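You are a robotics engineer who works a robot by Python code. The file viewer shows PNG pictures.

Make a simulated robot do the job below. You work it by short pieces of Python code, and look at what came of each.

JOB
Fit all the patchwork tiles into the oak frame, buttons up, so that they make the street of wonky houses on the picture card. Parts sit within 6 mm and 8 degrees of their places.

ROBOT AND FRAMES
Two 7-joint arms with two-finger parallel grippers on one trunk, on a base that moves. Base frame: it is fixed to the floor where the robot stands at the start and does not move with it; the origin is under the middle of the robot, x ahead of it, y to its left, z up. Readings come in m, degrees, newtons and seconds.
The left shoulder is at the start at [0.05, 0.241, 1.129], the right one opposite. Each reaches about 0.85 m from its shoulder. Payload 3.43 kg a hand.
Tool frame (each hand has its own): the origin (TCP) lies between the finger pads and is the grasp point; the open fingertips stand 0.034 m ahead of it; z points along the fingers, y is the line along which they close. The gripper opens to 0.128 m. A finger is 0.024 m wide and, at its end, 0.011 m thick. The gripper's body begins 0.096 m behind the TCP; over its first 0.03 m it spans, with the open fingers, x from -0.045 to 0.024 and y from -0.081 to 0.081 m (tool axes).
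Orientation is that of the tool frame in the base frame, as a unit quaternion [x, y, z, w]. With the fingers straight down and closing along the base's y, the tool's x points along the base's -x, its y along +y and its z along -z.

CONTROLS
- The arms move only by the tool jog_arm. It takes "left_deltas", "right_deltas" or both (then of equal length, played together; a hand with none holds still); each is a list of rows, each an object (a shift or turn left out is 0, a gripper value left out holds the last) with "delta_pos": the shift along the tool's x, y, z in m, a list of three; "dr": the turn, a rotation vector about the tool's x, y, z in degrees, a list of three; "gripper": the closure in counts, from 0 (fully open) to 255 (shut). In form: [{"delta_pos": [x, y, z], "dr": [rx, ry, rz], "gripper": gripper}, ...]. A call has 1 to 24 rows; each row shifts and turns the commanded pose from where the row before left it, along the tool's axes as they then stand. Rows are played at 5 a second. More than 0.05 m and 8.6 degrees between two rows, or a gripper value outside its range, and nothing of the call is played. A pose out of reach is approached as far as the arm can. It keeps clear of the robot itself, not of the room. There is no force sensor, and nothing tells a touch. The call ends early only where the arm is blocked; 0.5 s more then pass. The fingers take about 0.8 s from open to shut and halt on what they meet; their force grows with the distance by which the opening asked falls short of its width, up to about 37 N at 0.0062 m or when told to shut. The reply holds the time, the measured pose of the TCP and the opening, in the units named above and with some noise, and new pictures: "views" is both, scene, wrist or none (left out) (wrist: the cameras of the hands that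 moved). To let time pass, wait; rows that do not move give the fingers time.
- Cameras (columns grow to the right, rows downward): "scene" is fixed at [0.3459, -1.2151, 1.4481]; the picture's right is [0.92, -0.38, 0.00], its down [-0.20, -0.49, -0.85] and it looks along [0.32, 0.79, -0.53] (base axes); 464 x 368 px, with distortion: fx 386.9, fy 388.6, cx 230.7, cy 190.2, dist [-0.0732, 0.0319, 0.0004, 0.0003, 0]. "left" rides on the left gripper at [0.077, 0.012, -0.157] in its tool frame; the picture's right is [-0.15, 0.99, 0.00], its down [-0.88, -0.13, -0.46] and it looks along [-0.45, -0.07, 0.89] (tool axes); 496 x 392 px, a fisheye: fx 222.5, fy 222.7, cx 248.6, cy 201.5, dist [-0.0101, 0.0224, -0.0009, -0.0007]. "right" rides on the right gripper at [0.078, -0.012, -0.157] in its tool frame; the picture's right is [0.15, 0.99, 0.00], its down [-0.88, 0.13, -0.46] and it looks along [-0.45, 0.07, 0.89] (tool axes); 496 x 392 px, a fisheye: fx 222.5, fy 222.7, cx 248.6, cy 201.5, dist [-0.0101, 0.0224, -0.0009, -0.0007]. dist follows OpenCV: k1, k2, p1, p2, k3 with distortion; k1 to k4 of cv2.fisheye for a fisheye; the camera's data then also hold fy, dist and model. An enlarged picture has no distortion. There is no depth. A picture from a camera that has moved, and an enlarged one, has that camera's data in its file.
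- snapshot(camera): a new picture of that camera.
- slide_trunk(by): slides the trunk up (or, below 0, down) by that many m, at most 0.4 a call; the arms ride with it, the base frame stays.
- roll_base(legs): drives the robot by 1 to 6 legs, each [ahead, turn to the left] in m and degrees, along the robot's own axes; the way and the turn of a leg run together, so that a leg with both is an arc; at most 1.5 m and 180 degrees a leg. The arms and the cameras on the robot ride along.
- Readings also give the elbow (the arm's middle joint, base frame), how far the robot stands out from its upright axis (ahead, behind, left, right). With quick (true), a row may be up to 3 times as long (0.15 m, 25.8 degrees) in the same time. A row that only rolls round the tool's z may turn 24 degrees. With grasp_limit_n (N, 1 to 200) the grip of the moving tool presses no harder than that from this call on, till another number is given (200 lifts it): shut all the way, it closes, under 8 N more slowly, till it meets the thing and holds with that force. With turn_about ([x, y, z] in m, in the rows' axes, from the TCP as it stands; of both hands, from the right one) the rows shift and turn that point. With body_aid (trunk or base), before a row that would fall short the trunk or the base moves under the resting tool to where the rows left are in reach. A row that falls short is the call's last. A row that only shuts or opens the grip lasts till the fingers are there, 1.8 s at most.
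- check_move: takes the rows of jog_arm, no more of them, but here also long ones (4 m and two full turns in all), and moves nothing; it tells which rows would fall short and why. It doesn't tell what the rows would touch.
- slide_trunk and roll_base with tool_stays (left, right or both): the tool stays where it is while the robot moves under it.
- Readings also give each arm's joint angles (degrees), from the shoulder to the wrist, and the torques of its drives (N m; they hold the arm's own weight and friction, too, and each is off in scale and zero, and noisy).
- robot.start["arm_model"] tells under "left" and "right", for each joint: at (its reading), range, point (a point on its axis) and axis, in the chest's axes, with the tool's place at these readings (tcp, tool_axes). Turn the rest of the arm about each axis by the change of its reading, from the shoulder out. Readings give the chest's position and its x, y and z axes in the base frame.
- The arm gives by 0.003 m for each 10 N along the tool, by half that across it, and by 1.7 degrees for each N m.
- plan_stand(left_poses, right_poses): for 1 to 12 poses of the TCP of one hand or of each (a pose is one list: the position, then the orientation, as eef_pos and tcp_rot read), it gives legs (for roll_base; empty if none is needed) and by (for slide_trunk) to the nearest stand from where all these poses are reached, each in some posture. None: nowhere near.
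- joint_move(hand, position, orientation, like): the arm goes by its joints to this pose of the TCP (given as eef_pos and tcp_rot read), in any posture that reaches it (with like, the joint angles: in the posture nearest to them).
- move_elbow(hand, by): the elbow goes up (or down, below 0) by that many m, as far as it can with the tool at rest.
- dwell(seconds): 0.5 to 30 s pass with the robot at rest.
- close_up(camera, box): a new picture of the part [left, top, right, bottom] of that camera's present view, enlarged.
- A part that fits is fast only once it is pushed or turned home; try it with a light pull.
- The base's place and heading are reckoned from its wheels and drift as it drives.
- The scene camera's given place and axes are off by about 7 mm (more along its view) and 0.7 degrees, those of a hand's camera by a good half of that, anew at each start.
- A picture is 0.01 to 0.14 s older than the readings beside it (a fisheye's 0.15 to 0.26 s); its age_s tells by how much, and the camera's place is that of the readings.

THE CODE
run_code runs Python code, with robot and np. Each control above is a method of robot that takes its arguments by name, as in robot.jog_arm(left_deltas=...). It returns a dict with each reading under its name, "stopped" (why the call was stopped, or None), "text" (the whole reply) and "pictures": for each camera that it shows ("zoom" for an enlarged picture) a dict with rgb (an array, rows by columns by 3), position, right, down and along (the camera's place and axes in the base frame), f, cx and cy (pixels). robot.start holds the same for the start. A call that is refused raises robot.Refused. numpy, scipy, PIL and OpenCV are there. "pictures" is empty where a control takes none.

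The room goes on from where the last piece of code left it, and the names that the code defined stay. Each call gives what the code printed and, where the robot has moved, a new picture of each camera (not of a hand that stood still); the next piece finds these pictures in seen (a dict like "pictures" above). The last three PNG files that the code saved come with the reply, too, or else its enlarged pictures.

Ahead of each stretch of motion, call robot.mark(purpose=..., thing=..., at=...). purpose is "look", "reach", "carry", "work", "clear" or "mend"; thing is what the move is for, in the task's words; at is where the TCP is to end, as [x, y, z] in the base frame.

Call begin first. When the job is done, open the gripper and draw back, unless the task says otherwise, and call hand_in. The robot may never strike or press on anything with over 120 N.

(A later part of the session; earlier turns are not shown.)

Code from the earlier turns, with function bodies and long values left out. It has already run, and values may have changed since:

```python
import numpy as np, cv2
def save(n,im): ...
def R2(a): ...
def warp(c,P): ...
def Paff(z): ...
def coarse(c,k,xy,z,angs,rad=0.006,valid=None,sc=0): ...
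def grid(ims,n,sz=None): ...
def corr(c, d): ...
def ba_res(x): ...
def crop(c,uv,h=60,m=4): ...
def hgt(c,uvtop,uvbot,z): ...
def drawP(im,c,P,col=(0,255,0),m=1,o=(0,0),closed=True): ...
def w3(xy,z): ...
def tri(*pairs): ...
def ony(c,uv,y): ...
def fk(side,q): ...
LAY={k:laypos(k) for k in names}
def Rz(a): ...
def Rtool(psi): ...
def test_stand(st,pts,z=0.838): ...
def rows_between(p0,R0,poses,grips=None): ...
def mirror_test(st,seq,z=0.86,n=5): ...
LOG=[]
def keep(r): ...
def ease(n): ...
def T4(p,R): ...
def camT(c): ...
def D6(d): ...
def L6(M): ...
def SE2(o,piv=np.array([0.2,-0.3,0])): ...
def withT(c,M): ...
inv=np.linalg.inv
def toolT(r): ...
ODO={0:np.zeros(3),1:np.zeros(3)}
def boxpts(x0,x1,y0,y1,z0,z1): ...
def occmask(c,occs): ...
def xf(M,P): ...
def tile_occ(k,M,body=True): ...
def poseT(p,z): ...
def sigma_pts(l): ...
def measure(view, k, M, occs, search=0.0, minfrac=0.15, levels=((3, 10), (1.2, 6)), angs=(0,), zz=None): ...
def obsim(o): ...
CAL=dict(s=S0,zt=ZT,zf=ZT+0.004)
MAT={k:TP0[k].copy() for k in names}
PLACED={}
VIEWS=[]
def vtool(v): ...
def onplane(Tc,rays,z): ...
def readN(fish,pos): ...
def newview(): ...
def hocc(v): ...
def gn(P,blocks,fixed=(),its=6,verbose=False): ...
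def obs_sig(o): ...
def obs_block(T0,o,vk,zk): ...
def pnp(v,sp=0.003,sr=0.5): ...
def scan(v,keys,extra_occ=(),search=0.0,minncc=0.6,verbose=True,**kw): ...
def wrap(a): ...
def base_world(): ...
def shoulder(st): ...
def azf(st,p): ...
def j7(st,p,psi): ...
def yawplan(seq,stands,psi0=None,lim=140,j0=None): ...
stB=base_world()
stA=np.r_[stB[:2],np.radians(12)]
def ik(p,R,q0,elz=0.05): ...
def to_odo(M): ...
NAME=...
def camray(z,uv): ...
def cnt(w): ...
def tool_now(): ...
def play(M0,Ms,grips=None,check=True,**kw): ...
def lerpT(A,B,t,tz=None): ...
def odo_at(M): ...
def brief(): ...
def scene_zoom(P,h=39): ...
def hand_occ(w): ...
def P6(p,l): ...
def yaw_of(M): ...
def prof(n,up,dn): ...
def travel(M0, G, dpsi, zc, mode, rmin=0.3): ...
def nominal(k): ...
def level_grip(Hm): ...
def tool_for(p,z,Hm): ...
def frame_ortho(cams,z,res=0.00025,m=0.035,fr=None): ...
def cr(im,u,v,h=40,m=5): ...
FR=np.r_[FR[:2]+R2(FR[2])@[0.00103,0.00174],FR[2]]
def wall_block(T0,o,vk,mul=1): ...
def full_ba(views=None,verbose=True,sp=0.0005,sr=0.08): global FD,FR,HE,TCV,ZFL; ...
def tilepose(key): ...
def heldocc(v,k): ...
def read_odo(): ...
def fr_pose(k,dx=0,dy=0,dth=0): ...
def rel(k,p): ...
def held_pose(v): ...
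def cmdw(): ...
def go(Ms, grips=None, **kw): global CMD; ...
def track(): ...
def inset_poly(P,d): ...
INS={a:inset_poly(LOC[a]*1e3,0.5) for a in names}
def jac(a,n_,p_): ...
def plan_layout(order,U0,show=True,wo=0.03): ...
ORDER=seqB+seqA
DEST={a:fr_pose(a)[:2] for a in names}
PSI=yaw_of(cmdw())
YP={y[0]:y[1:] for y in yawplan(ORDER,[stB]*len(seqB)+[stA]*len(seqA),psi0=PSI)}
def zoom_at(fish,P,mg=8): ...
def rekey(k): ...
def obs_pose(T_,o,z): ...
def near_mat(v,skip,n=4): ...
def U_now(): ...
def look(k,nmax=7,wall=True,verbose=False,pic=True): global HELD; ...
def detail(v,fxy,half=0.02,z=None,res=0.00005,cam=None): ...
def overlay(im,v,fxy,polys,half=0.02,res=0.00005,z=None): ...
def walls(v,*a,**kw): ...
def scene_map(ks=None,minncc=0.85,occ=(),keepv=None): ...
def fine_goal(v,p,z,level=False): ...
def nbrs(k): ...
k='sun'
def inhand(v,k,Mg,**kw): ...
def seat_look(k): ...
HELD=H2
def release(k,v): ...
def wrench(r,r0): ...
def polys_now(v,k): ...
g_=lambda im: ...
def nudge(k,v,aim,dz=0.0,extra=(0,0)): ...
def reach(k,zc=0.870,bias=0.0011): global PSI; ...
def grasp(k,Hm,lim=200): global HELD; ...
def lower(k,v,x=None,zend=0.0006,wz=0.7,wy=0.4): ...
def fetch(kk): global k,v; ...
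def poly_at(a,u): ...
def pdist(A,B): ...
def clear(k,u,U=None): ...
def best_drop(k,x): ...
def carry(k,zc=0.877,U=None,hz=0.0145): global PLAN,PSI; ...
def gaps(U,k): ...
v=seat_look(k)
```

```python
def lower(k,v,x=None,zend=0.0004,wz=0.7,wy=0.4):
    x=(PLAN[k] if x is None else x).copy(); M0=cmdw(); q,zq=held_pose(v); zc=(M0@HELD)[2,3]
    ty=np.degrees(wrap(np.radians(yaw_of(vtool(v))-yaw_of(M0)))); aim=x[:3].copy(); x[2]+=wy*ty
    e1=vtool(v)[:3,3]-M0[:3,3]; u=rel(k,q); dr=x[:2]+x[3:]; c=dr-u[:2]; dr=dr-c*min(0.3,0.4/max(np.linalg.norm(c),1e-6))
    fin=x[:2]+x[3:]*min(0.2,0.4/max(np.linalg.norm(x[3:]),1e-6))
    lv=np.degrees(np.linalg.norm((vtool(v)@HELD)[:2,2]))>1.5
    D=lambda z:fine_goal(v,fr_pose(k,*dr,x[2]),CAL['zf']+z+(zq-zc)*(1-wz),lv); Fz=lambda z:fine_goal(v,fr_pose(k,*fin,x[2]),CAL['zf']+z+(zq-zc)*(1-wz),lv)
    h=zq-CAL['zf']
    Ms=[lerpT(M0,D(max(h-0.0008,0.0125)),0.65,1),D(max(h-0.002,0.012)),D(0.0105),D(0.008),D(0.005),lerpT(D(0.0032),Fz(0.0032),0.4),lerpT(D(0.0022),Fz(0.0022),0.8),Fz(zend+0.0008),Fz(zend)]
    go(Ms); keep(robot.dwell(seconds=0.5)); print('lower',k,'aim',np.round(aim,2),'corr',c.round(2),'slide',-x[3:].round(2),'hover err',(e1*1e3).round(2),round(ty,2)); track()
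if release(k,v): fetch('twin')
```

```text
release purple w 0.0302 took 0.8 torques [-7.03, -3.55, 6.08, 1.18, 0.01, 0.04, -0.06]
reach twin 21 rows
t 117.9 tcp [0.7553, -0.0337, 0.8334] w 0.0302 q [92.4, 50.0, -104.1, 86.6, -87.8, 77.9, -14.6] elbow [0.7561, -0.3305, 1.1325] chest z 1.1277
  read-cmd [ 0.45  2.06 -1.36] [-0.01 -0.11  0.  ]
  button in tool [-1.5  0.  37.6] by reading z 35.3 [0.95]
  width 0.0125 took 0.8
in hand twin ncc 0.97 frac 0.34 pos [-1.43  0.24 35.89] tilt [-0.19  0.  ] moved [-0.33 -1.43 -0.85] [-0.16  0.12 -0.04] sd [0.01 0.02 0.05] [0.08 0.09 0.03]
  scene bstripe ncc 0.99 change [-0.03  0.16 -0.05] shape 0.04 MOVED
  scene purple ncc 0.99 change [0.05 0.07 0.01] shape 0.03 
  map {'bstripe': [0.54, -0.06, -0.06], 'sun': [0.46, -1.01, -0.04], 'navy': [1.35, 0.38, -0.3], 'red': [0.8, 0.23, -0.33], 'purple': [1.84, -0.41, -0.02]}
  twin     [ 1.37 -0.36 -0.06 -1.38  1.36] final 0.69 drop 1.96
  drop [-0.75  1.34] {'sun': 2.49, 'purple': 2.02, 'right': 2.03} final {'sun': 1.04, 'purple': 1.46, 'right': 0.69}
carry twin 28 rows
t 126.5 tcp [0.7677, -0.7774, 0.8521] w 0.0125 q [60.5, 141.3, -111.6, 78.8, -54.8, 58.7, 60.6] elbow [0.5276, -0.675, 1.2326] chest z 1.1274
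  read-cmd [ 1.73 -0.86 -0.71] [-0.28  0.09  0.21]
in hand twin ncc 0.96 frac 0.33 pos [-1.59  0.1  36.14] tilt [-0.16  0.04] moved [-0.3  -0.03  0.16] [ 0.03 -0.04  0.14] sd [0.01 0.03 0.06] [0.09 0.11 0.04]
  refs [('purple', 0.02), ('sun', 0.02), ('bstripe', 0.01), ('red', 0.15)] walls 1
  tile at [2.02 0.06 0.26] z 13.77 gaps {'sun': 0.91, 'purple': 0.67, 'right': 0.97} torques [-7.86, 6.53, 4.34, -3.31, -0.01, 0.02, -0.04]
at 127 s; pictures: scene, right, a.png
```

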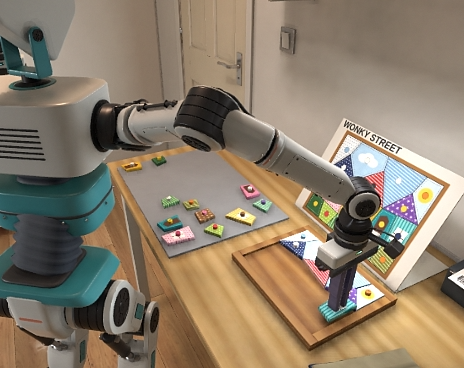

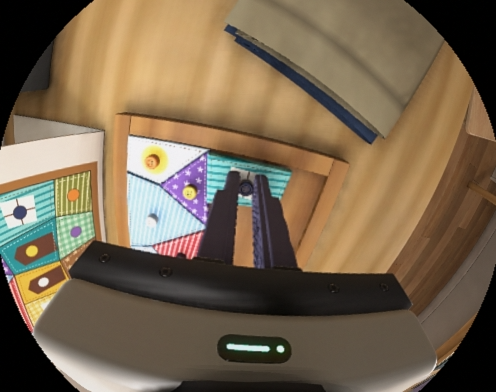

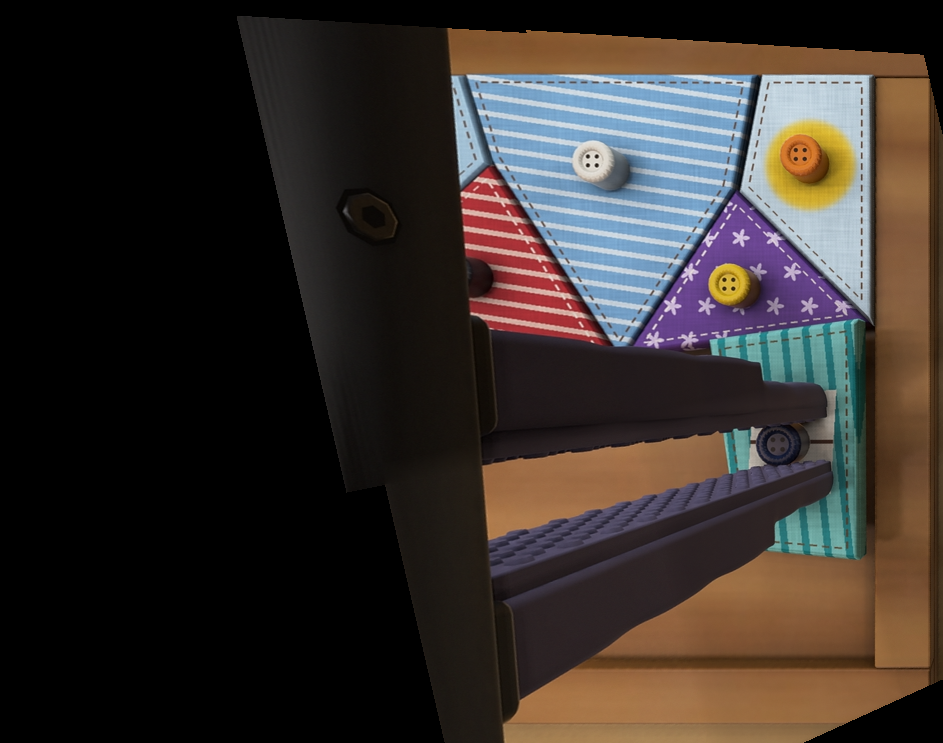

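```python
lower(k,v); v=seat_look(k)
```

```text
lower twin aim [ 1.37 -0.36 -0.06] corr [-1.39  0.92] slide [ 0.75 -1.34] hover err [ 1.86 -0.76 -0.5 ] 0.17
  read-cmd [ 1.4   0.26 -0.69] [-0.14  0.11  0.4 ]
  scene: no match purple None
in hand twin ncc 0.96 frac 0.33 pos [-1.58  0.11 36.07] tilt [-0.14  0.04] moved [ 0.02 -0.18  0.46] [ 0.02  0.   -0.01] sd [0.01 0.03 0.06] [0.09 0.1  0.04]
  refs [('purple', 0.02), ('sun', 0.03), ('bstripe', 0.01)] walls 1
  tile at [0.84 1.29 0.25] z 0.03 gaps {'sun': 2.59, 'purple': 1.69, 'right': 2.2} torques [-8.06, 6.49, 4.45, -3.14, -0.03, 0.07, -0.01]
  seat err [ 1.34  0.55 -0.8 ] 0.42
at 129 s; pictures: scene, right, a.png
```

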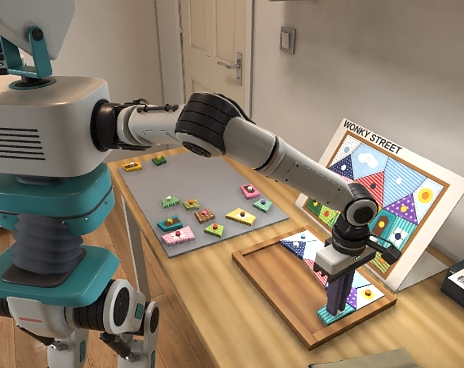

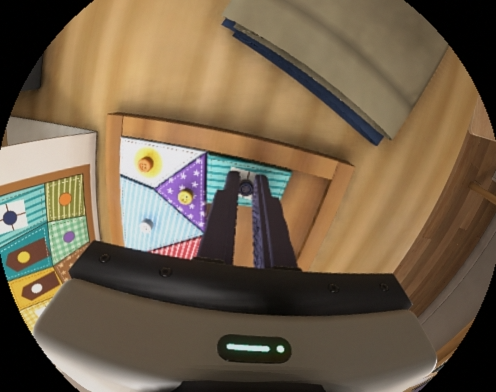

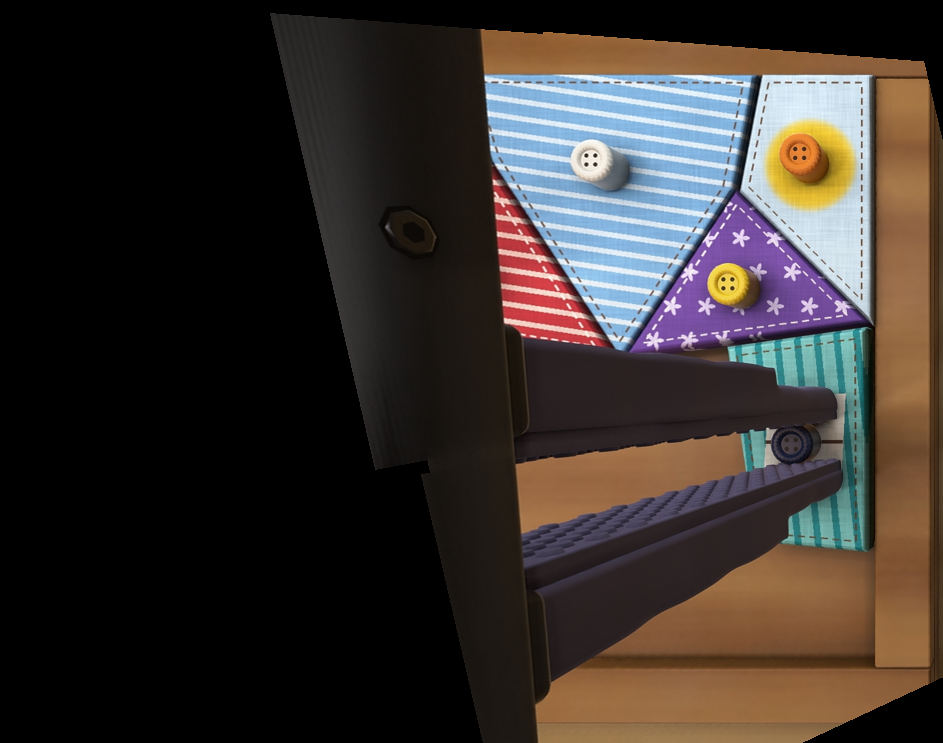

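```python
nudge(k,v,[1.5,-0.5,-0.06],dz=0.0004); v=seat_look(k)
```

```text
read-cmd [ 1.18 -0.94 -1.09] [0.06 0.12 0.46]
  scene: no match purple None
in hand twin ncc 0.96 frac 0.33 pos [-1.59  0.12 36.09] tilt [-0.15  0.04] moved [ 0.02 -0.15  0.38] [-0.01 -0.    0.  ] sd [0.01 0.03 0.06] [0.09 0.11 0.04]
  refs [('purple', 0.02), ('sun', 0.02), ('bstripe', 0.02)] walls 1
  tile at [ 1.05 -0.7  -0.05] z 0.19 gaps {'sun': 1.23, 'purple': 1.88, 'right': 0.36} torques [-8.29, 7.47, 4.23, -4.35, -0.51, -0.34, 0.05]
  seat err [ 0.97  0.04 -1.11] 0.43
at 131 s; pictures: scene, a.png
```

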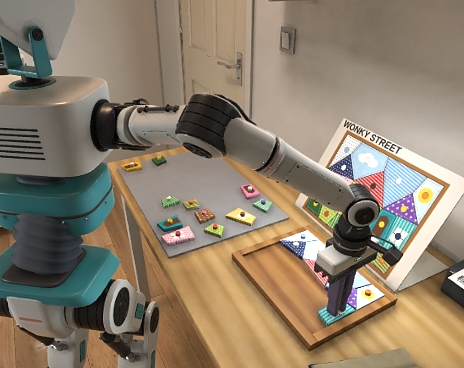

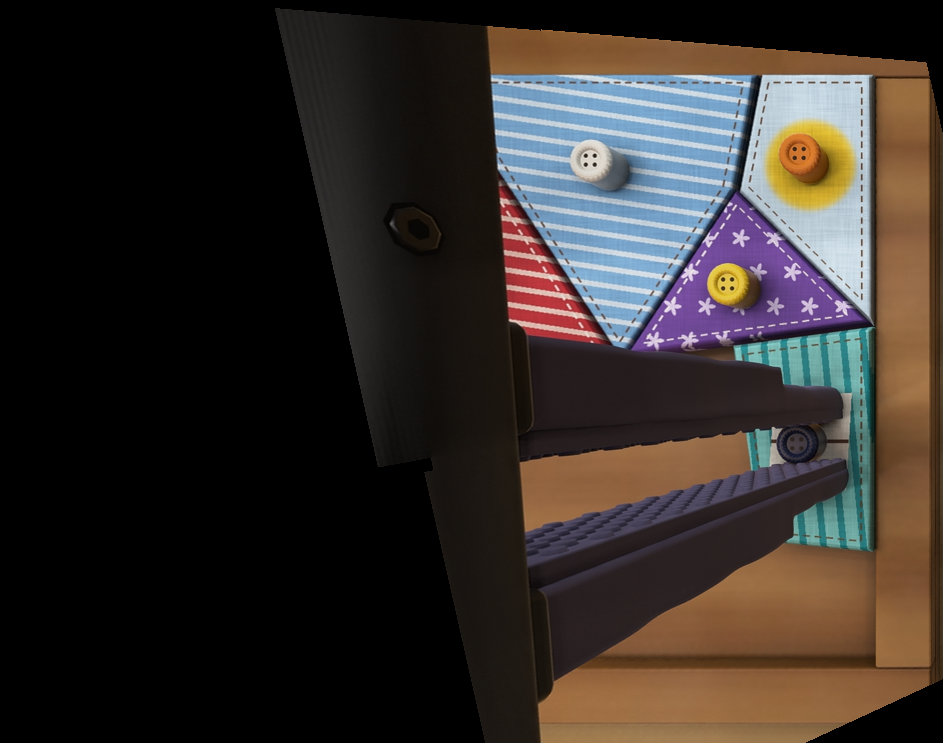

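```python
if release(k,v): fetch('ydoor')
```

```text
release twin w 0.0297 took 0.8 torques [-8.27, 6.31, 4.4, -2.96, -0.09, -0.05, 0.01]
reach ydoor 26 rows
t 137.4 tcp [0.4928, 0.0778, 0.8322] w 0.0297 q [73.8, 14.4, -78.7, 85.3, -106.2, 95.5, 117.6] elbow [0.6584, -0.171, 1.0432] chest z 1.1266
  read-cmd [-1.44 -0.04 -2.43] [ 0.12 -0.01  0.2 ]
  button in tool [ 1.3  0.3 36.3] by reading z 34.3 [0.95, 0.99]
NOT closing
at 137 s; pictures: scene, right, 891_zoom.png, 892_zoom.png, 893_zoom.png
```

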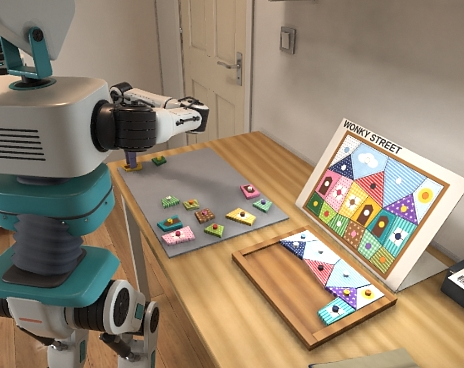

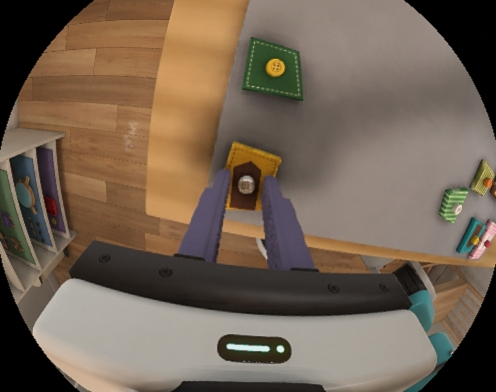

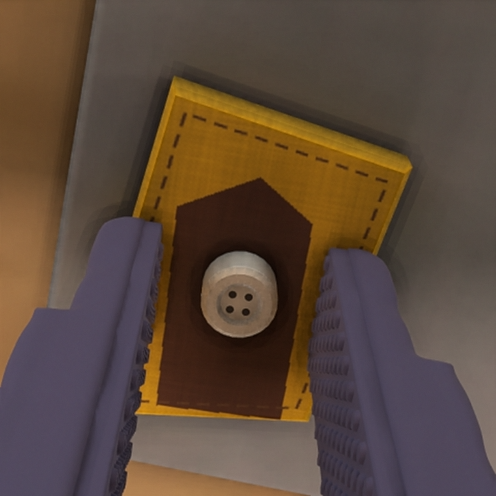

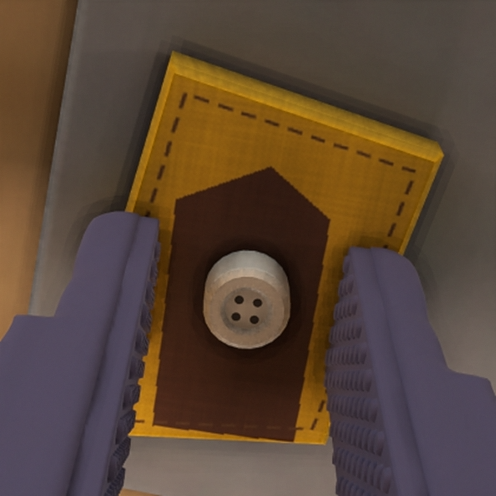

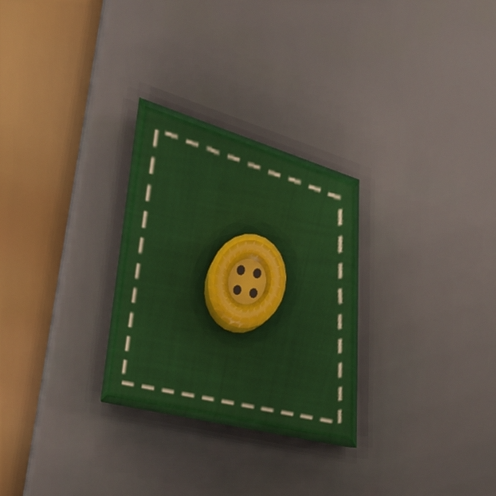

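```python
def finish_fetch(Hm):
    global v
    ok,o=grasp(k,Hm)
    if not ok: print('bad grasp'); save('b.png',obsim(o)); return False
    print('  map',{a:u.round(2).tolist() for a,u in list(U_now().items())[-5:]})
    carry(k); v=look(k); return True
G=cmdw().copy(); G[2,3]+=0.0018; go([G]); brief(); track()
finish_fetch(None)
```

```text
t 137.8 tcp [0.4949, 0.0772, 0.8358] w 0.0297 q [74.0, 14.6, -78.6, 85.5, -106.1, 95.7, 117.5] elbow [0.6582, -0.1736, 1.0472] chest z 1.1266
  read-cmd [ 0.66 -0.64 -0.63] [0.04 0.02 0.21]
  width 0.0121 took 0.8
in hand ydoor ncc 0.98 frac 0.37 pos [ 0.42  0.17 37.96] tilt [-0.4  -0.09] moved [-0.03 -0.37  0.47] [-0.08 -0.32 -0.03] sd [0.02 0.01 0.06] [0.11 0.06 0.03]
  scene twin ncc 0.99 change [ 0.08 -0.19  0.05] shape 0.05 
  map {'sun': [0.5, -0.94, -0.06], 'navy': [1.35, 0.39, -0.29], 'red': [0.81, 0.22, -0.34], 'purple': [1.9, -0.4, -0.03], 'twin': [1.13, -0.89, -0.0]}
  ydoor    [ 0.81 -0.05 -0.21 -1.28  0.92] final 0.73 drop 2.13
  drop [-1.25  0.25] {'bstripe': 2.46, 'red': 2.0, 'purple': 4.09} final {'bstripe': 1.19, 'red': 0.73, 'purple': 2.91}
carry ydoor 26 rows
t 144.7 tcp [0.7591, -0.6839, 0.8557] w 0.0121 q [57.1, 145.6, -104.1, 100.0, -64.7, 55.3, -6.2] elbow [0.5088, -0.6705, 1.2578] chest z 1.1268
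  read-cmd [2.88 0.03 0.94] [-0.16  0.29  0.14]
in hand ydoor ncc 0.99 frac 0.37 pos [ 0.36  0.08 37.88] tilt [-0.22  0.08] moved [ 0.11 -0.28  0.48] [ 0.16  0.18 -0.03] sd [0.02 0.01 0.05] [0.11 0.05 0.03]
  refs [('red', 0.05), ('bstripe', 0.02), ('purple', 0.07), ('cloud', 0.02), ('twin', 0.03), ('sun', 0.01), ('navy', 0.01)] walls 2
  tile at [ 2.08 -0.69 -0.1 ] z 15.29 gaps {'bstripe': -0.24, 'red': -0.65, 'purple': 1.58} torques [-6.33, 7.34, 4.72, -2.42, 0.0, 0.04, -0.03]
at 145 s; pictures: scene, right, a.png
```

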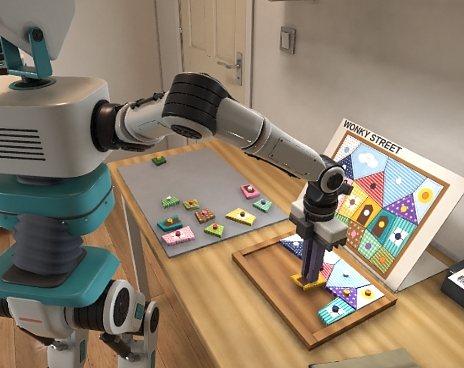

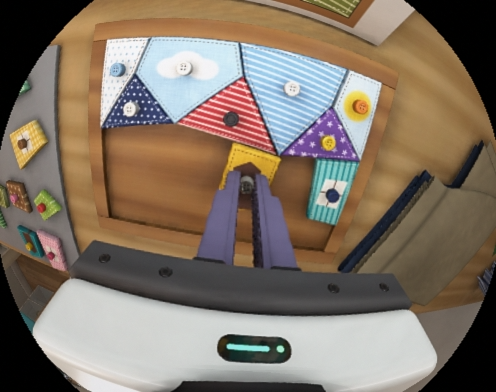

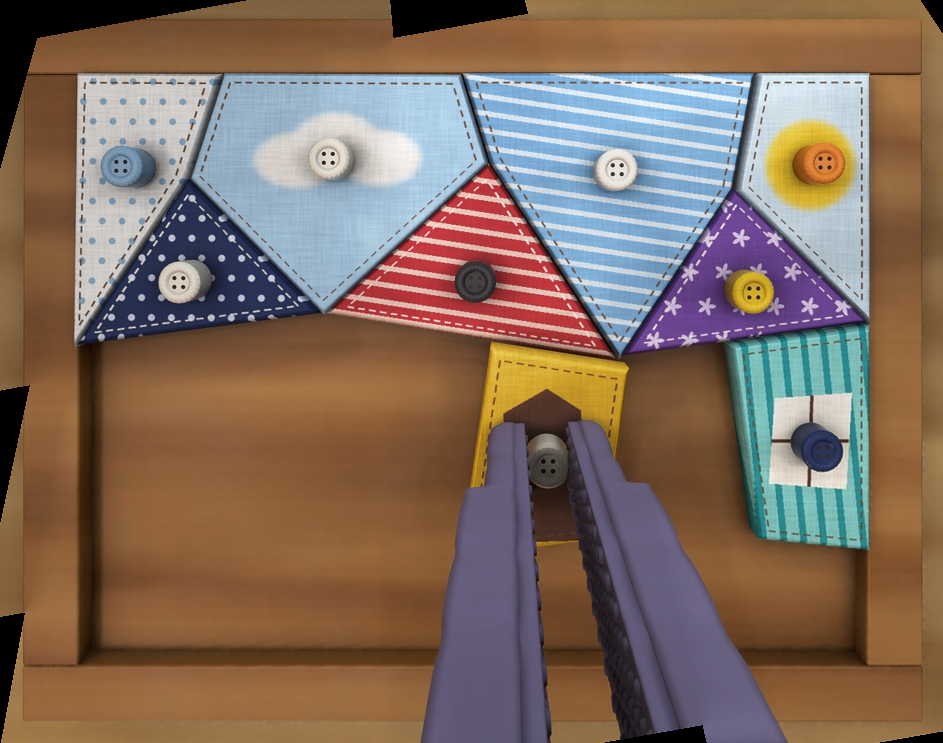

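```python
PLAN[k][3:]=[-1.6,0.0]
lower(k,v); v=seat_look(k); brief()
```

```text
lower ydoor aim [ 0.81 -0.05 -0.21] corr [-2.87  0.64] slide [ 1.6 -0. ] hover err [ 2.79 -0.15  0.71] 0.15
  read-cmd [ 1.53 -1.45  0.01] [-0.12  0.11  0.24]
  scene: no match red None
in hand ydoor ncc 0.99 frac 0.37 pos [ 0.38  0.03 37.89] tilt [-0.31  0.09] moved [0.19 0.07 0.39] [ 0.01 -0.08  0.  ] sd [0.02 0.01 0.05] [0.11 0.05 0.03]
  refs [('red', 0.01), ('bstripe', 0.01), ('purple', 0.03), ('cloud', 0.01), ('twin', 0.01), ('sun', 0.01), ('navy', 0.03)] walls 2
  tile at [-1.   -0.86 -0.11] z -0.44 gaps {'bstripe': 2.79, 'red': 2.38, 'purple': 4.15} torques [-6.36, 6.71, 4.63, -2.46, 0.02, 0.08, -0.06]
  seat err [ 1.32 -1.23 -0.33] 0.19
t 147.3 tcp [0.7561, -0.6849, 0.8401] w 0.0121 q [58.0, 144.6, -106.7, 100.1, -65.6, 53.0, -5.9] elbow [0.5138, -0.6722, 1.2496] chest z 1.1268
at 147 s; pictures: scene, right, a.png
```

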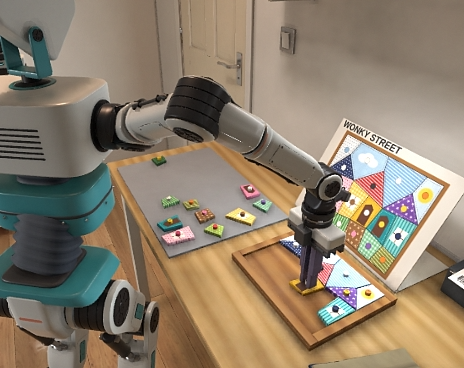

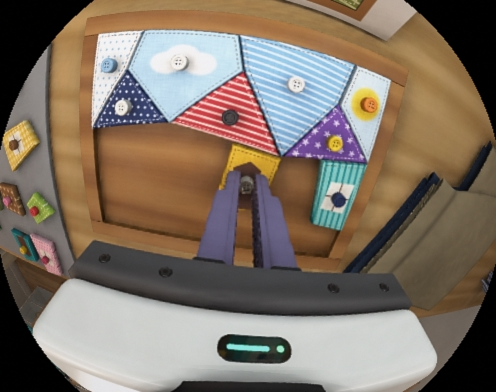

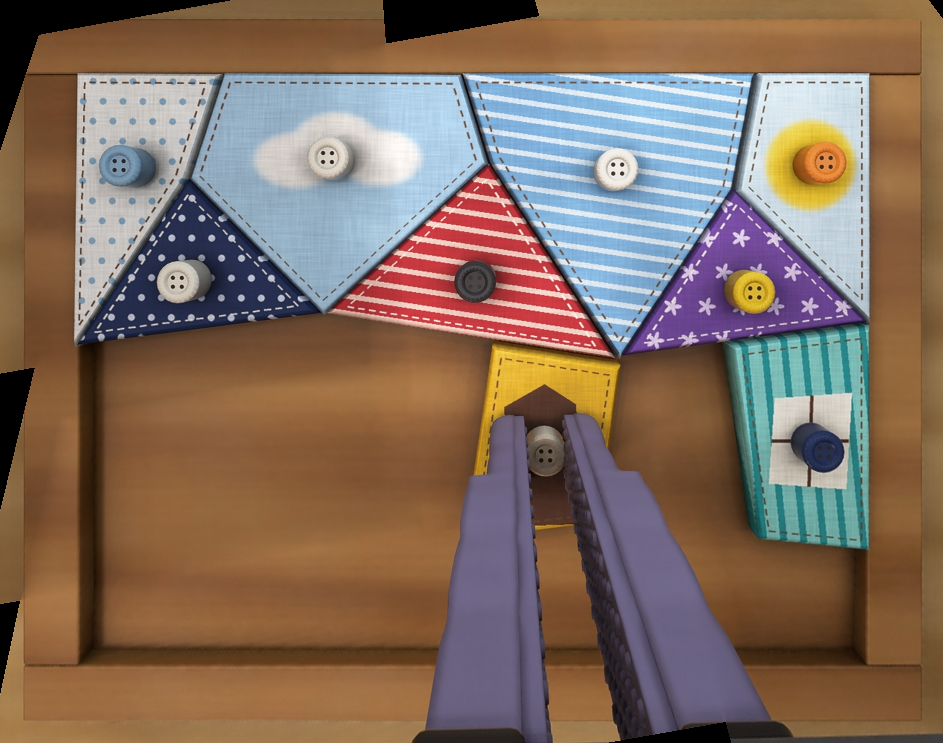

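```python
nudge(k,v,[0.85,-0.15,-0.21],dz=0.0006); v=seat_look(k); brief()
```

```text
read-cmd [ 1.26 -1.54 -1.89] [-0.21  0.23  0.35]
  scene: no match red None
in hand ydoor ncc 0.99 frac 0.37 pos [ 0.37  0.07 37.88] tilt [-0.29  0.09] moved [ 0.15 -0.02  0.41] [ 0.    0.01 -0.  ] sd [0.02 0.01 0.05] [0.11 0.05 0.03]
  refs [('red', 0.11), ('bstripe', 0.04), ('purple', 0.04), ('cloud', 0.05), ('twin', 0.02), ('sun', 0.01), ('navy', 0.01)] walls 2
  tile at [ 1.14  0.1  -0.12] z -0.36 gaps {'bstripe': 0.92, 'red': 0.47, 'purple': 2.77} torques [-6.19, 6.87, 4.66, -2.37, -0.03, 0.03, -0.02]
  seat err [ 1.63 -0.89 -0.88] 0.29
t 148.7 tcp [0.7576, -0.6841, 0.8388] w 0.0121 q [57.9, 144.2, -106.4, 99.9, -65.5, 53.1, -5.6] elbow [0.5155, -0.671, 1.2493] chest z 1.1268
at 149 s; pictures: scene, a.png
```

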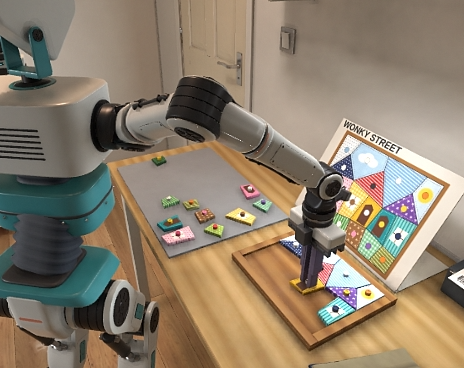

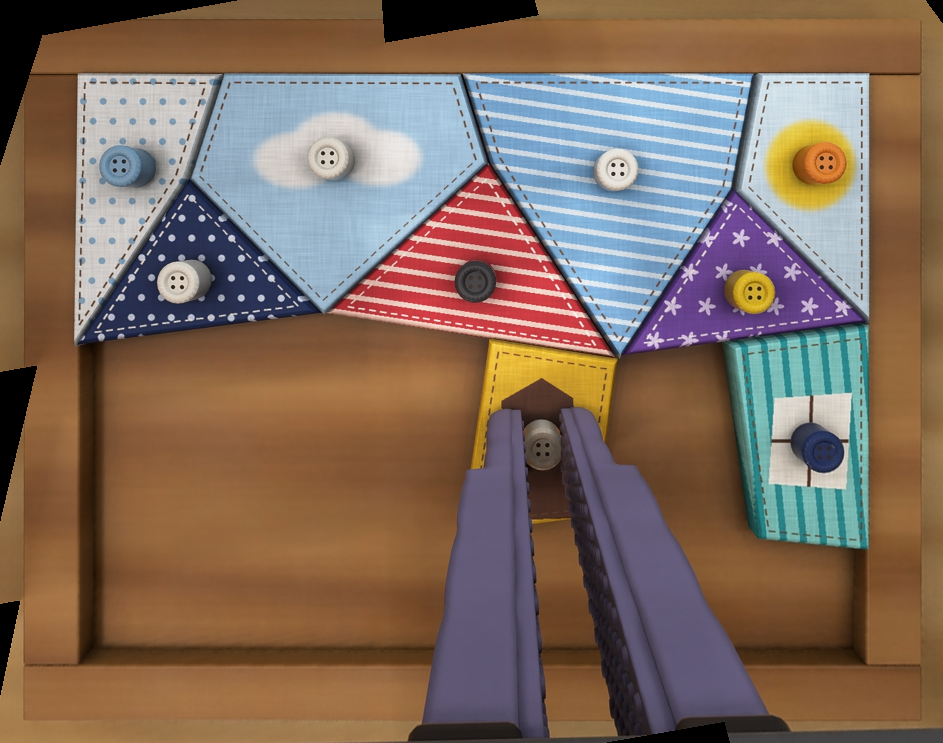

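```python
seqB='dgreen pdoor'.split(); seqA='ywin tdoor pwin lime gstripe brown olive mint'.split()
ORDER=list(PLACED)+['ydoor']+seqB+seqA
YP={y[0]:y[1:] for y in yawplan(seqB+seqA,[stB]*2+[stA]*8,psi0=PSI,lim=135)}
for a in YP: print(a,np.round(YP[a]))
def reach(k,zc=0.870,bias=(0,0)):
    global PSI
    psi=YP[k][0]; M0=cmdw()
    G=T4(np.r_[MAT[k][:2]+np.array(bias),CAL['zt']+0.034+0.0035],Rtool(np.radians(psi)))
    dpsi=psi-PSI; dpsi+=np.degrees(wrap(np.radians(psi-yaw_of(M0)-dpsi))); Ms=travel(M0,G,dpsi,zc,'reach')
    robot.mark(purpose='reach',thing=NAME[k],at=odo_at(G)); go(Ms); PSI=psi; print('reach',k,len(Ms),'rows'); brief(); track()
    v=newview(); VIEWS.pop(); ob=scan(v,[('mat',k)],search=0.005,verbose=False); pnp(v); scan(v,[('mat',k)]+near_mat(v,k,2),verbose=False); pnp(v)
    Hm=inv(vtool(v))@poseT(MAT[k],CAL['zt']); h=LOG[-1]['right_eef_pos'][2]-CAL['zt']; print('  button in tool',(Hm[:3,3]*1e3).round(1),'by reading z %.1f'%(h*1e3),[round(float(o['ncc']),2) for o in v['obs']])
    return abs(Hm[0,3])<0.004 and abs(Hm[1,3])<0.004 and 0.0348<h<0.0395 and len(ob)>0,Hm
if release(k,v): fetch('dgreen')
```

```text
dgreen [-140. -143.   68.   -8.]
pdoor [-130.  -33.   22. -116.]
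ywin [   5. -110. -120.  -40.]
tdoor [ -15. -198.  -59.   32.]
pwin [ -95. -274.   15.  132.]
lime [-235.  -92.  134.  -45.]
gstripe [ -90. -186.   12.   41.]
brown [-185. -179.   91.   25.]
olive [-180.  -87.   92.  -84.]
mint [ -85. -288.  -45.  125.]
release ydoor w 0.0303 took 0.8 torques [-6.07, 6.41, 4.78, -2.44, -0.01, 0.02, -0.07]
reach dgreen 23 rows
t 154.6 tcp [0.5949, 0.084, 0.8346] w 0.0303 q [70.8, 20.7, -70.1, 77.1, -110.4, 98.1, 70.6] elbow [0.6811, -0.2029, 1.0372] chest z 1.1285
  read-cmd [-4.   -2.61 -0.87] [-0.2   0.14  0.39]
  button in tool [ 3.6  0.7 38.3] by reading z 36.6 [0.97]
  width 0.0127 took 0.7
in hand dgreen ncc 0.98 frac 0.35 pos [ 3.69 -0.03 37.77] tilt [0.07 0.84] moved [-0.89 -0.73 -1.15] [ 0.52  0.65 -0.06] sd [0.02 0.02 0.09] [0.1  0.09 0.02]
  scene cloud ncc 0.96 change [0.11 0.08 0.17] shape 0.04 MOVED
  scene red ncc 0.99 change [ 0.28 -0.06  0.2 ] shape 0.03 MOVED
  scene ydoor ncc 0.97 change [ 0.69  0.81 -0.04] shape 0.02 MOVED
  map {'navy': [1.44, 0.4, -0.32], 'red': [1.17, 0.25, -0.16], 'purple': [1.85, -0.44, -0.02], 'twin': [1.17, -0.77, -0.03], 'ydoor': [1.83, 0.91, -0.16]}
  dgreen   [-0.25  0.52  0.03  1.37 -1.52] final 0.55 drop 2.07
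  drop [ 1.33 -1.5 ] {'bottom': 2.07, 'left': 2.05} final {'bottom': 0.74, 'left': 0.55}
Traceback (most recent call last):
  File "code63", line 43, in fetch
    carry(k); v=look(k); return True
    ~~~~~^^^
  File "code64", line 29, in carry
    robot.mark(purpose='carry',thing=NAME[k],at=odo_at(tool_for(fr_pose(k,*x[:3]),CAL['zf'],HELD))); go(Ms); PSI+=dpsi
                                                                                                     ~~^^^^
  File "code39", line 7, in go
    M0=cmdw(); r=play(M0,Ms,grips,**kw); CMD=to_odo(Ms[-1]); return r
                 ~~~~^^^^^^^^^^^^^^^^^^
  File "code29", line 14, in play
    if 'every row is in reach' not in t: raise Exception(t)
                                         ^^^^^^^^^^^^^^^^^^
Exception: right hand would fall short: row 17, 18, 19 (row 17: joint 2 at its end (1 is at the shoulder); short by 0.025 m and 0.0 degrees; another posture of the arm reaches the last pose; with body_aid the robot looks for a place from which the rows are in reach)
at 155 s; pictures: scene, right, 1003_zoom.png, 1004_zoom.png, 1005_zoom.png
```

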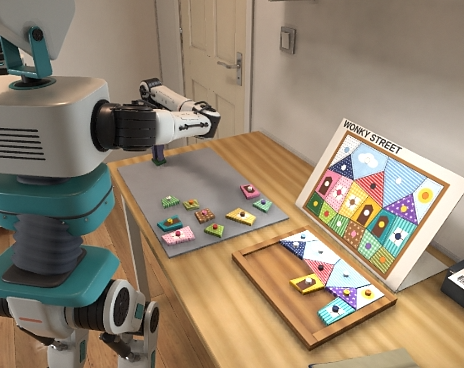

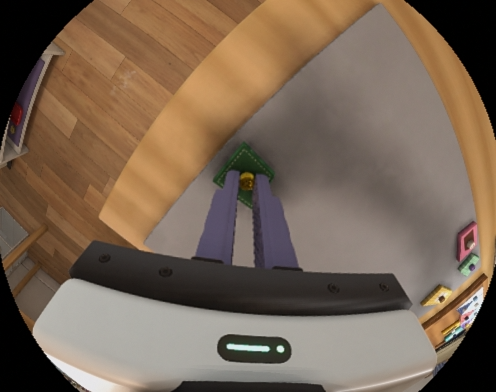

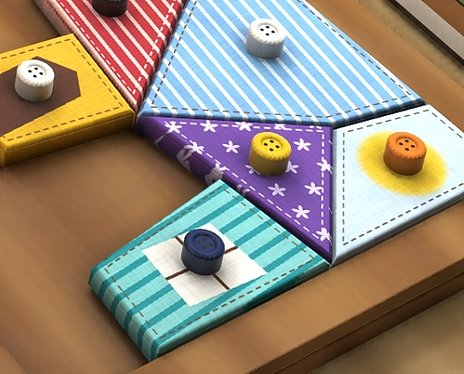

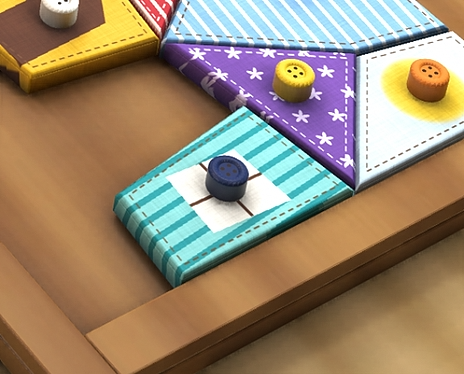

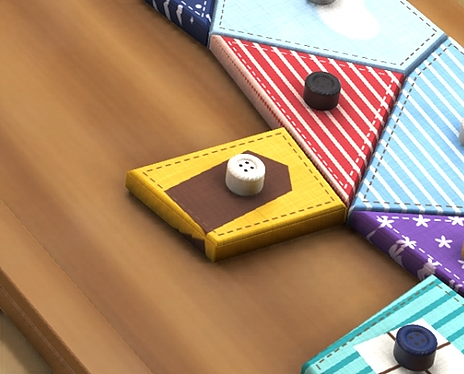

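```python
M0=cmdw(); Ms=[]
for dz in (0.013,0.030,0.041,0.045):
    M=M0.copy(); M[2,3]+=dz; Ms.append(M)
go(Ms); brief(); track()
b0=np.array(LOG[-1]['robot x, y, heading']); Rb=read_odo()
turn=14-np.degrees(base_world()[2]); print(turn)
r=keep(robot.roll_base(legs=[[0,float(turn)]])); print(r['text'])
```

```text
t 156.4 tcp [0.5955, 0.0844, 0.8801] w 0.0127 q [74.8, 20.7, -68.1, 78.1, -107.5, 102.7, 71.5] elbow [0.6844, -0.1963, 1.0559] chest z 1.1285
  read-cmd [-3.4  -2.21 -0.37] [-0.23  0.06  0.39]
-45.28333881823289
time: 159.0
left_eef_pos: [0.4827, 0.0386, 1.0671]
left_tcp_rot: [-0.369, 0.929, 0.001, 0.001]
left_width: 0.1279
left_joint angles: [116.7, 65.5, -84.0, 121.4, -63.9, 109.4, -89.0]
left_joint torques: [10.99, -3.83, 5.68, -3.47, -0.08, 0.01, 0.0]
left_elbow: [0.2806, 0.2319, 1.1946]
right_eef_pos: [0.7655, -0.2957, 0.8796]
right_tcp_rot: [0.999, -0.054, -0.001, 0.001]
right_width: 0.0127
right_joint angles: [74.8, 20.6, -68.2, 77.9, -107.6, 102.6, 72.0]
right_joint torques: [16.59, -0.18, 5.7, 1.93, -0.08, 0.07, 0.01]
right_elbow: [0.6304, -0.5553, 1.0568]
trunk travel left (down, up): [-0.299, 0.102]
robot x, y, heading: [0.22, -0.3114, 13.0]
stands out: [0.63, 0.28, 0.578, 0.405]
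chest position: [0.2231, -0.309, 1.1285]
chest axes: [[0.9736, 0.2281, 0.0001], [-0.2281, 0.9736, -0.0003], [-0.0001, 0.0002, 1.0]]
at 159 s; pictures: scene, right, left
```

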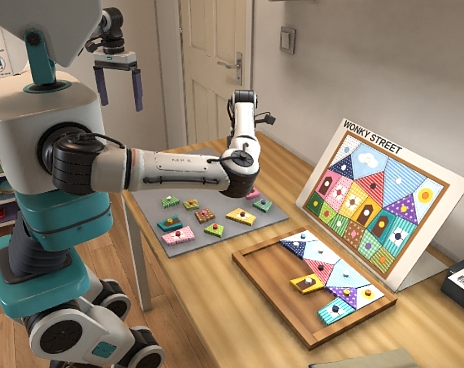

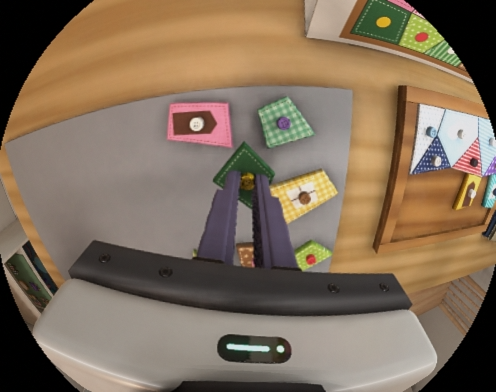

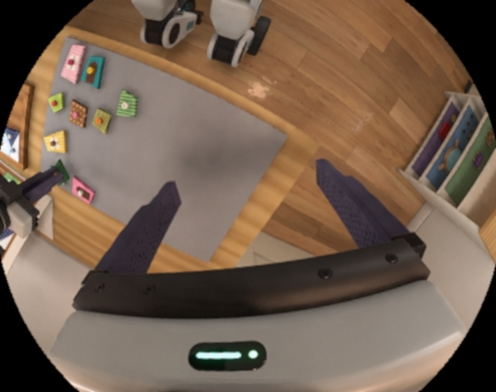

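```python
STAND=2; ODO[2]=ODO[1].copy()
v=newview(); HELD,o=inhand(v,k,HELD,prior=(0.005,0.005,0.0004,0.008,0.008,0.1)); oc=tile_occ(k,vtool(v)@HELD)
ob=scan(v,[('mat',a) for a in ('pdoor','mint')],oc,search=0.012,angs=(-2,0,2)); pnp(v,0.01,0.5)
ob=scan(v,[('mat',a) for a in ('pdoor','mint','ywin','lime')]+[('fr','white'),('fr','navy')],tile_occ(k,vtool(v)@HELD),minncc=0.85); full_ba()
CMD=read_odo(); print(np.degrees(CMD[:2,2])); CMD[:3,:3]=Rtool(np.radians(yaw_of(CMD))); CMD[2,3]=0.8803
stA=base_world(); print(stA[:2],np.degrees(stA[2]),shoulder(stA))
PSI=yaw_of(cmdw()); PSI-=360*(PSI>0); print(PSI,j7(stA,cmdw()[:2,3],PSI))
seqA='pdoor ywin tdoor pwin lime gstripe brown olive mint'.split()
YP={y[0]:y[1:] for y in yawplan(seqA,[stA]*9,psi0=-188,lim=135)}; YP['dgreen']=(PSI,-143,0,0)
for a in seqA: print(a,np.round(YP[a]),np.linalg.norm(MAT[a][:2]-shoulder(stA)).round(3))
print(j7(stA,DEST['dgreen'],-143),np.degrees(wrap(FR[2]-held_pose(v)[0][2])))
```

```text
in hand dgreen ncc 0.98 frac 0.35 pos [ 3.59 -0.11 38.19] tilt [0.22 1.06] moved [ 0.09 -0.05 -0.02] [ 0.11  0.24 -0.22] sd [0.02 0.02 0.08] [0.1  0.08 0.02]
   ('mat', 'pdoor') ncc 0.99 frac 0.90 [-3.86 -0.82] 0.21 [-0.005  0.001  0.   ]
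   ('mat', 'mint') ncc 0.98 frac 0.85 [-1.43 -3.75] 0.2 [-0.002  0.002 -0.   ]
   ('mat', 'pdoor') ncc 0.99 frac 0.90 [ 0.05 -0.06] 0.04 [-0.002  0.001  0.001]
   ('mat', 'mint') ncc 0.98 frac 0.85 [-0.05  0.  ] 0.04 [-0.003  0.002 -0.001]
   ('mat', 'ywin') ncc 0.98 frac 0.65 [ 0.01 -0.23] 0.06 [-0.     0.002  0.001]
   ('mat', 'lime') ncc 0.99 frac 0.41 [-0.26  0.21] 0.04 [-0.006 -0.002  0.001]
   ('fr', 'white') ncc 0.99 frac 0.85 [0.25 0.32] 0.0 [-0.002  0.003  0.   ]
   ('fr', 'navy') ncc 0.99 frac 0.75 [0.3  0.39] 0.08 [-0.002 -0.001  0.   ]
HE [ 2.34 -1.37  2.99] [ 0.11  0.08 -0.05] {'s': 0.997, 'zt': 0.7979, 'zf': 0.8019} floor 0.7917 odo [-0.0043 -0.0009  0.0099]
FR [ 0.7785 -0.648 ] 6.64 margin/side [0.46 0.46] +- [0.06 0.07]
obs rms 0.4 [(3.4, (('v', 25), 'FR')), (3.0, (('v', 24), 'FR')), (2.2, (('v', 11), 'FR'))]
  view 29 7 [-0.22 -0.19  0.39] [ 0.   -0.06  0.05]
  view 30 7 [ 0.44 -0.57 -1.01] [ 0.   -0.02  0.06]
  view 31 6 [-0.    0.   -0.51] [ 0.15 -0.1  -0.  ]
[-0.05281098 -0.19017946]
[ 0.21584164 -0.31206088] 13.5678781012246 [ 0.32098419 -0.53460536]
-185.55348163867416 69.09067401012975
pdoor [-155.  -58.   27.  -75.] 0.572
ywin [  -5. -120. -109.  -29.] 0.444
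tdoor [ -20. -203.  -52.   38.] 0.299
pwin [ -95. -274.   17.  133.] 0.259
lime [-230.  -87.  131.  -49.] 0.345
gstripe [ -85. -181.    9.   37.] 0.408
brown [-180. -174.   88.   21.] 0.38
olive [-175.  -82.   88.  -88.] 0.411
mint [ -80. -283.  -48.  121.] 0.536
15.273238777207723 43.32744531226208
at 159 s; pictures: 1021_zoom.png, 1022_zoom.png, 1023_zoom.png
```

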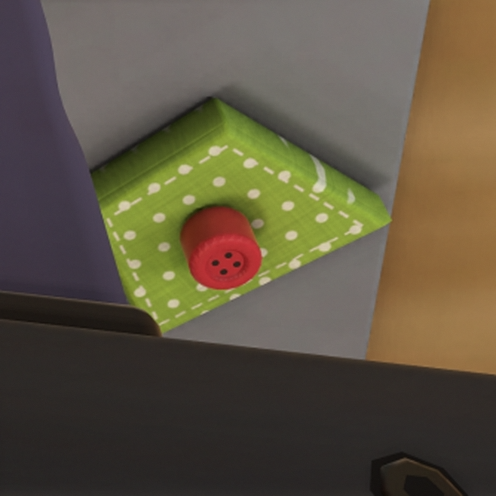

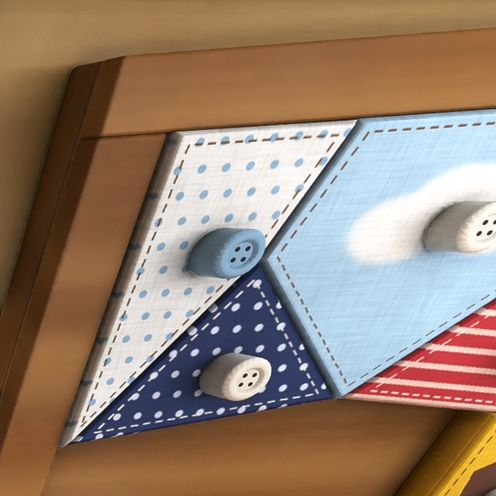

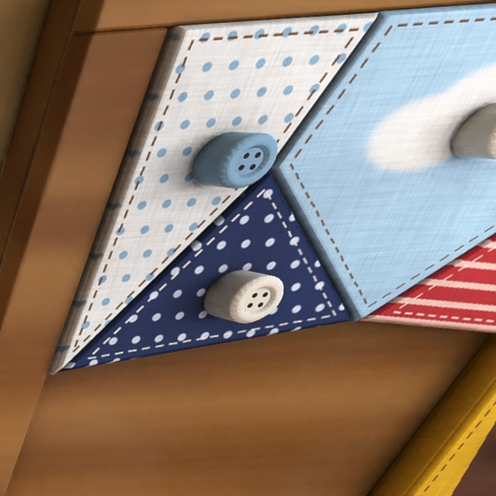

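```python
ORDER=list(PLACED)+['dgreen']+seqA; YP['dgreen']=(PSI,PSI+43,0,0)
carry(k,zc=0.879); v=look(k); print(U_now()['ydoor'].round(2))
```

```text
dgreen   [-0.25  0.52  0.03  1.37 -1.52] final 0.55 drop 2.08
  drop [ 1.33 -1.5 ] {'bottom': 2.07, 'left': 2.05} final {'bottom': 0.74, 'left': 0.55}
carry dgreen 14 rows
t 162.5 tcp [0.6831, -0.5513, 0.855] w 0.0127 q [64.4, 71.0, -67.5, 115.3, -98.0, 92.0, 18.5] elbow [0.4996, -0.7875, 1.0838] chest z 1.1293
  read-cmd [-0.97 -1.69  0.02] [-0.04  0.07 -0.05]
in hand dgreen ncc 0.98 frac 0.35 pos [ 3.6  -0.1  38.21] tilt [0.23 1.05] moved [0.13 0.1  0.38] [-0.01  0.01  0.02] sd [0.02 0.02 0.08] [0.11 0.09 0.02]
  refs [('navy', 0.02), ('white', 0.02), ('cloud', 0.01), ('ydoor', 0.02), ('red', 0.02), ('bstripe', 0.03), ('purple', 0.02)] walls 1
  tile at [ 0.89 -0.12  0.09] z 15.37 gaps {'bottom': 1.85, 'left': 1.17} torques [9.91, 4.04, 6.06, 0.81, -0.01, 0.04, -0.02]
[ 1.79  0.94 -0.16]
at 163 s; pictures: scene, right, a.png
```

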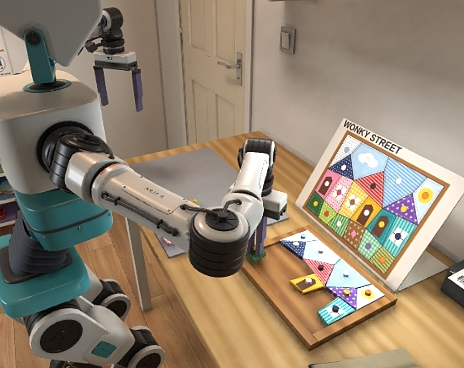

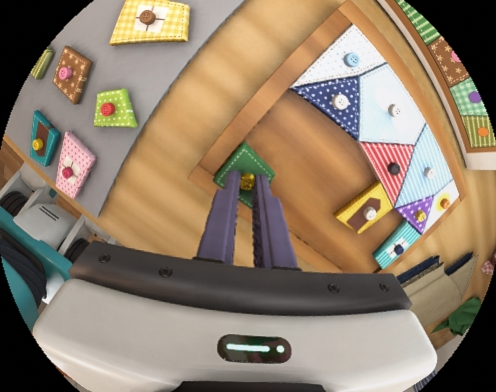

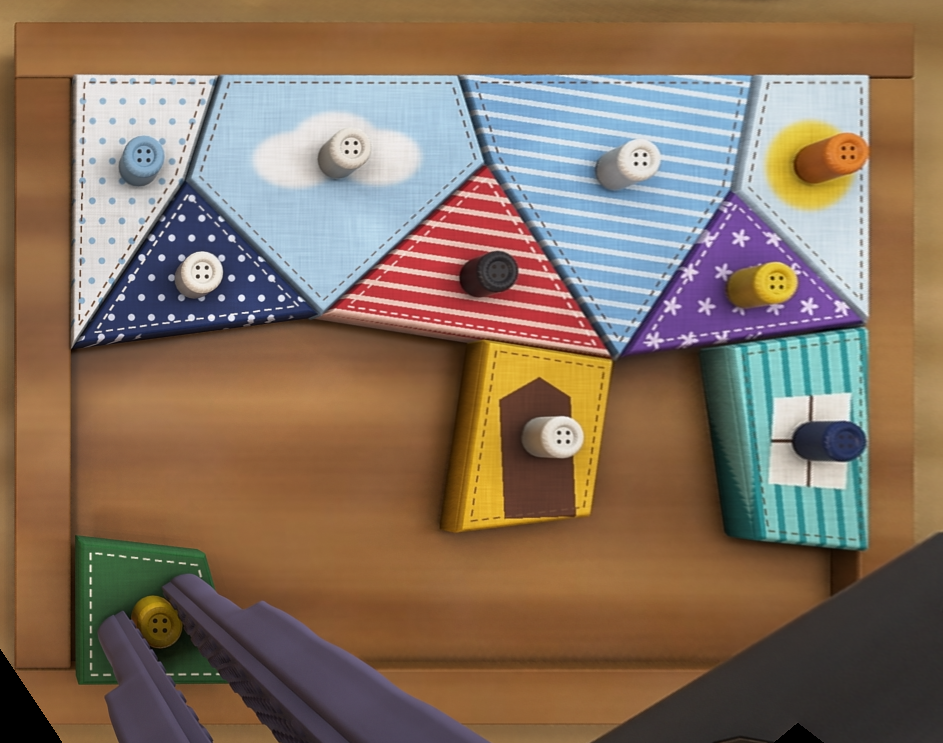

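```python
PLAN[k]=np.array([-0.45,0.65,0.0,1.4,-1.4]); lower(k,v); v=seat_look(k); brief()
```

```text
lower dgreen aim [-0.45  0.65  0.  ] corr [ 0.06 -0.63] slide [-1.4  1.4] hover err [-0.67 -0.46  0.89] 0.0
  read-cmd [ 0.24 -1.47  0.63] [-0.29 -0.11 -0.11]
in hand dgreen ncc 0.98 frac 0.35 pos [ 3.64 -0.05 38.2 ] tilt [0.24 1.02] moved [0.18 0.08 0.41] [-0.03 -0.    0.01] sd [0.02 0.02 0.08] [0.1  0.09 0.02]
  refs [('navy', 0.02), ('white', 0.02), ('cloud', 0.01), ('ydoor', 0.04), ('red', 0.02), ('bstripe', 0.03), ('purple', 0.03)] walls 1
  tile at [ 0.31  0.25 -0.08] z 0.31 gaps {'bottom': 1.27, 'left': 0.8} torques [8.92, 2.39, 5.65, 1.84, 0.66, -0.46, -0.11]
  seat err [-0.13 -0.71  0.56] -0.08
t 165.3 tcp [0.6832, -0.5507, 0.8409] w 0.0127 q [62.8, 70.7, -68.4, 115.1, -99.8, 90.1, 18.9] elbow [0.499, -0.7868, 1.0817] chest z 1.1293
at 165 s; pictures: scene, right, a.png
```

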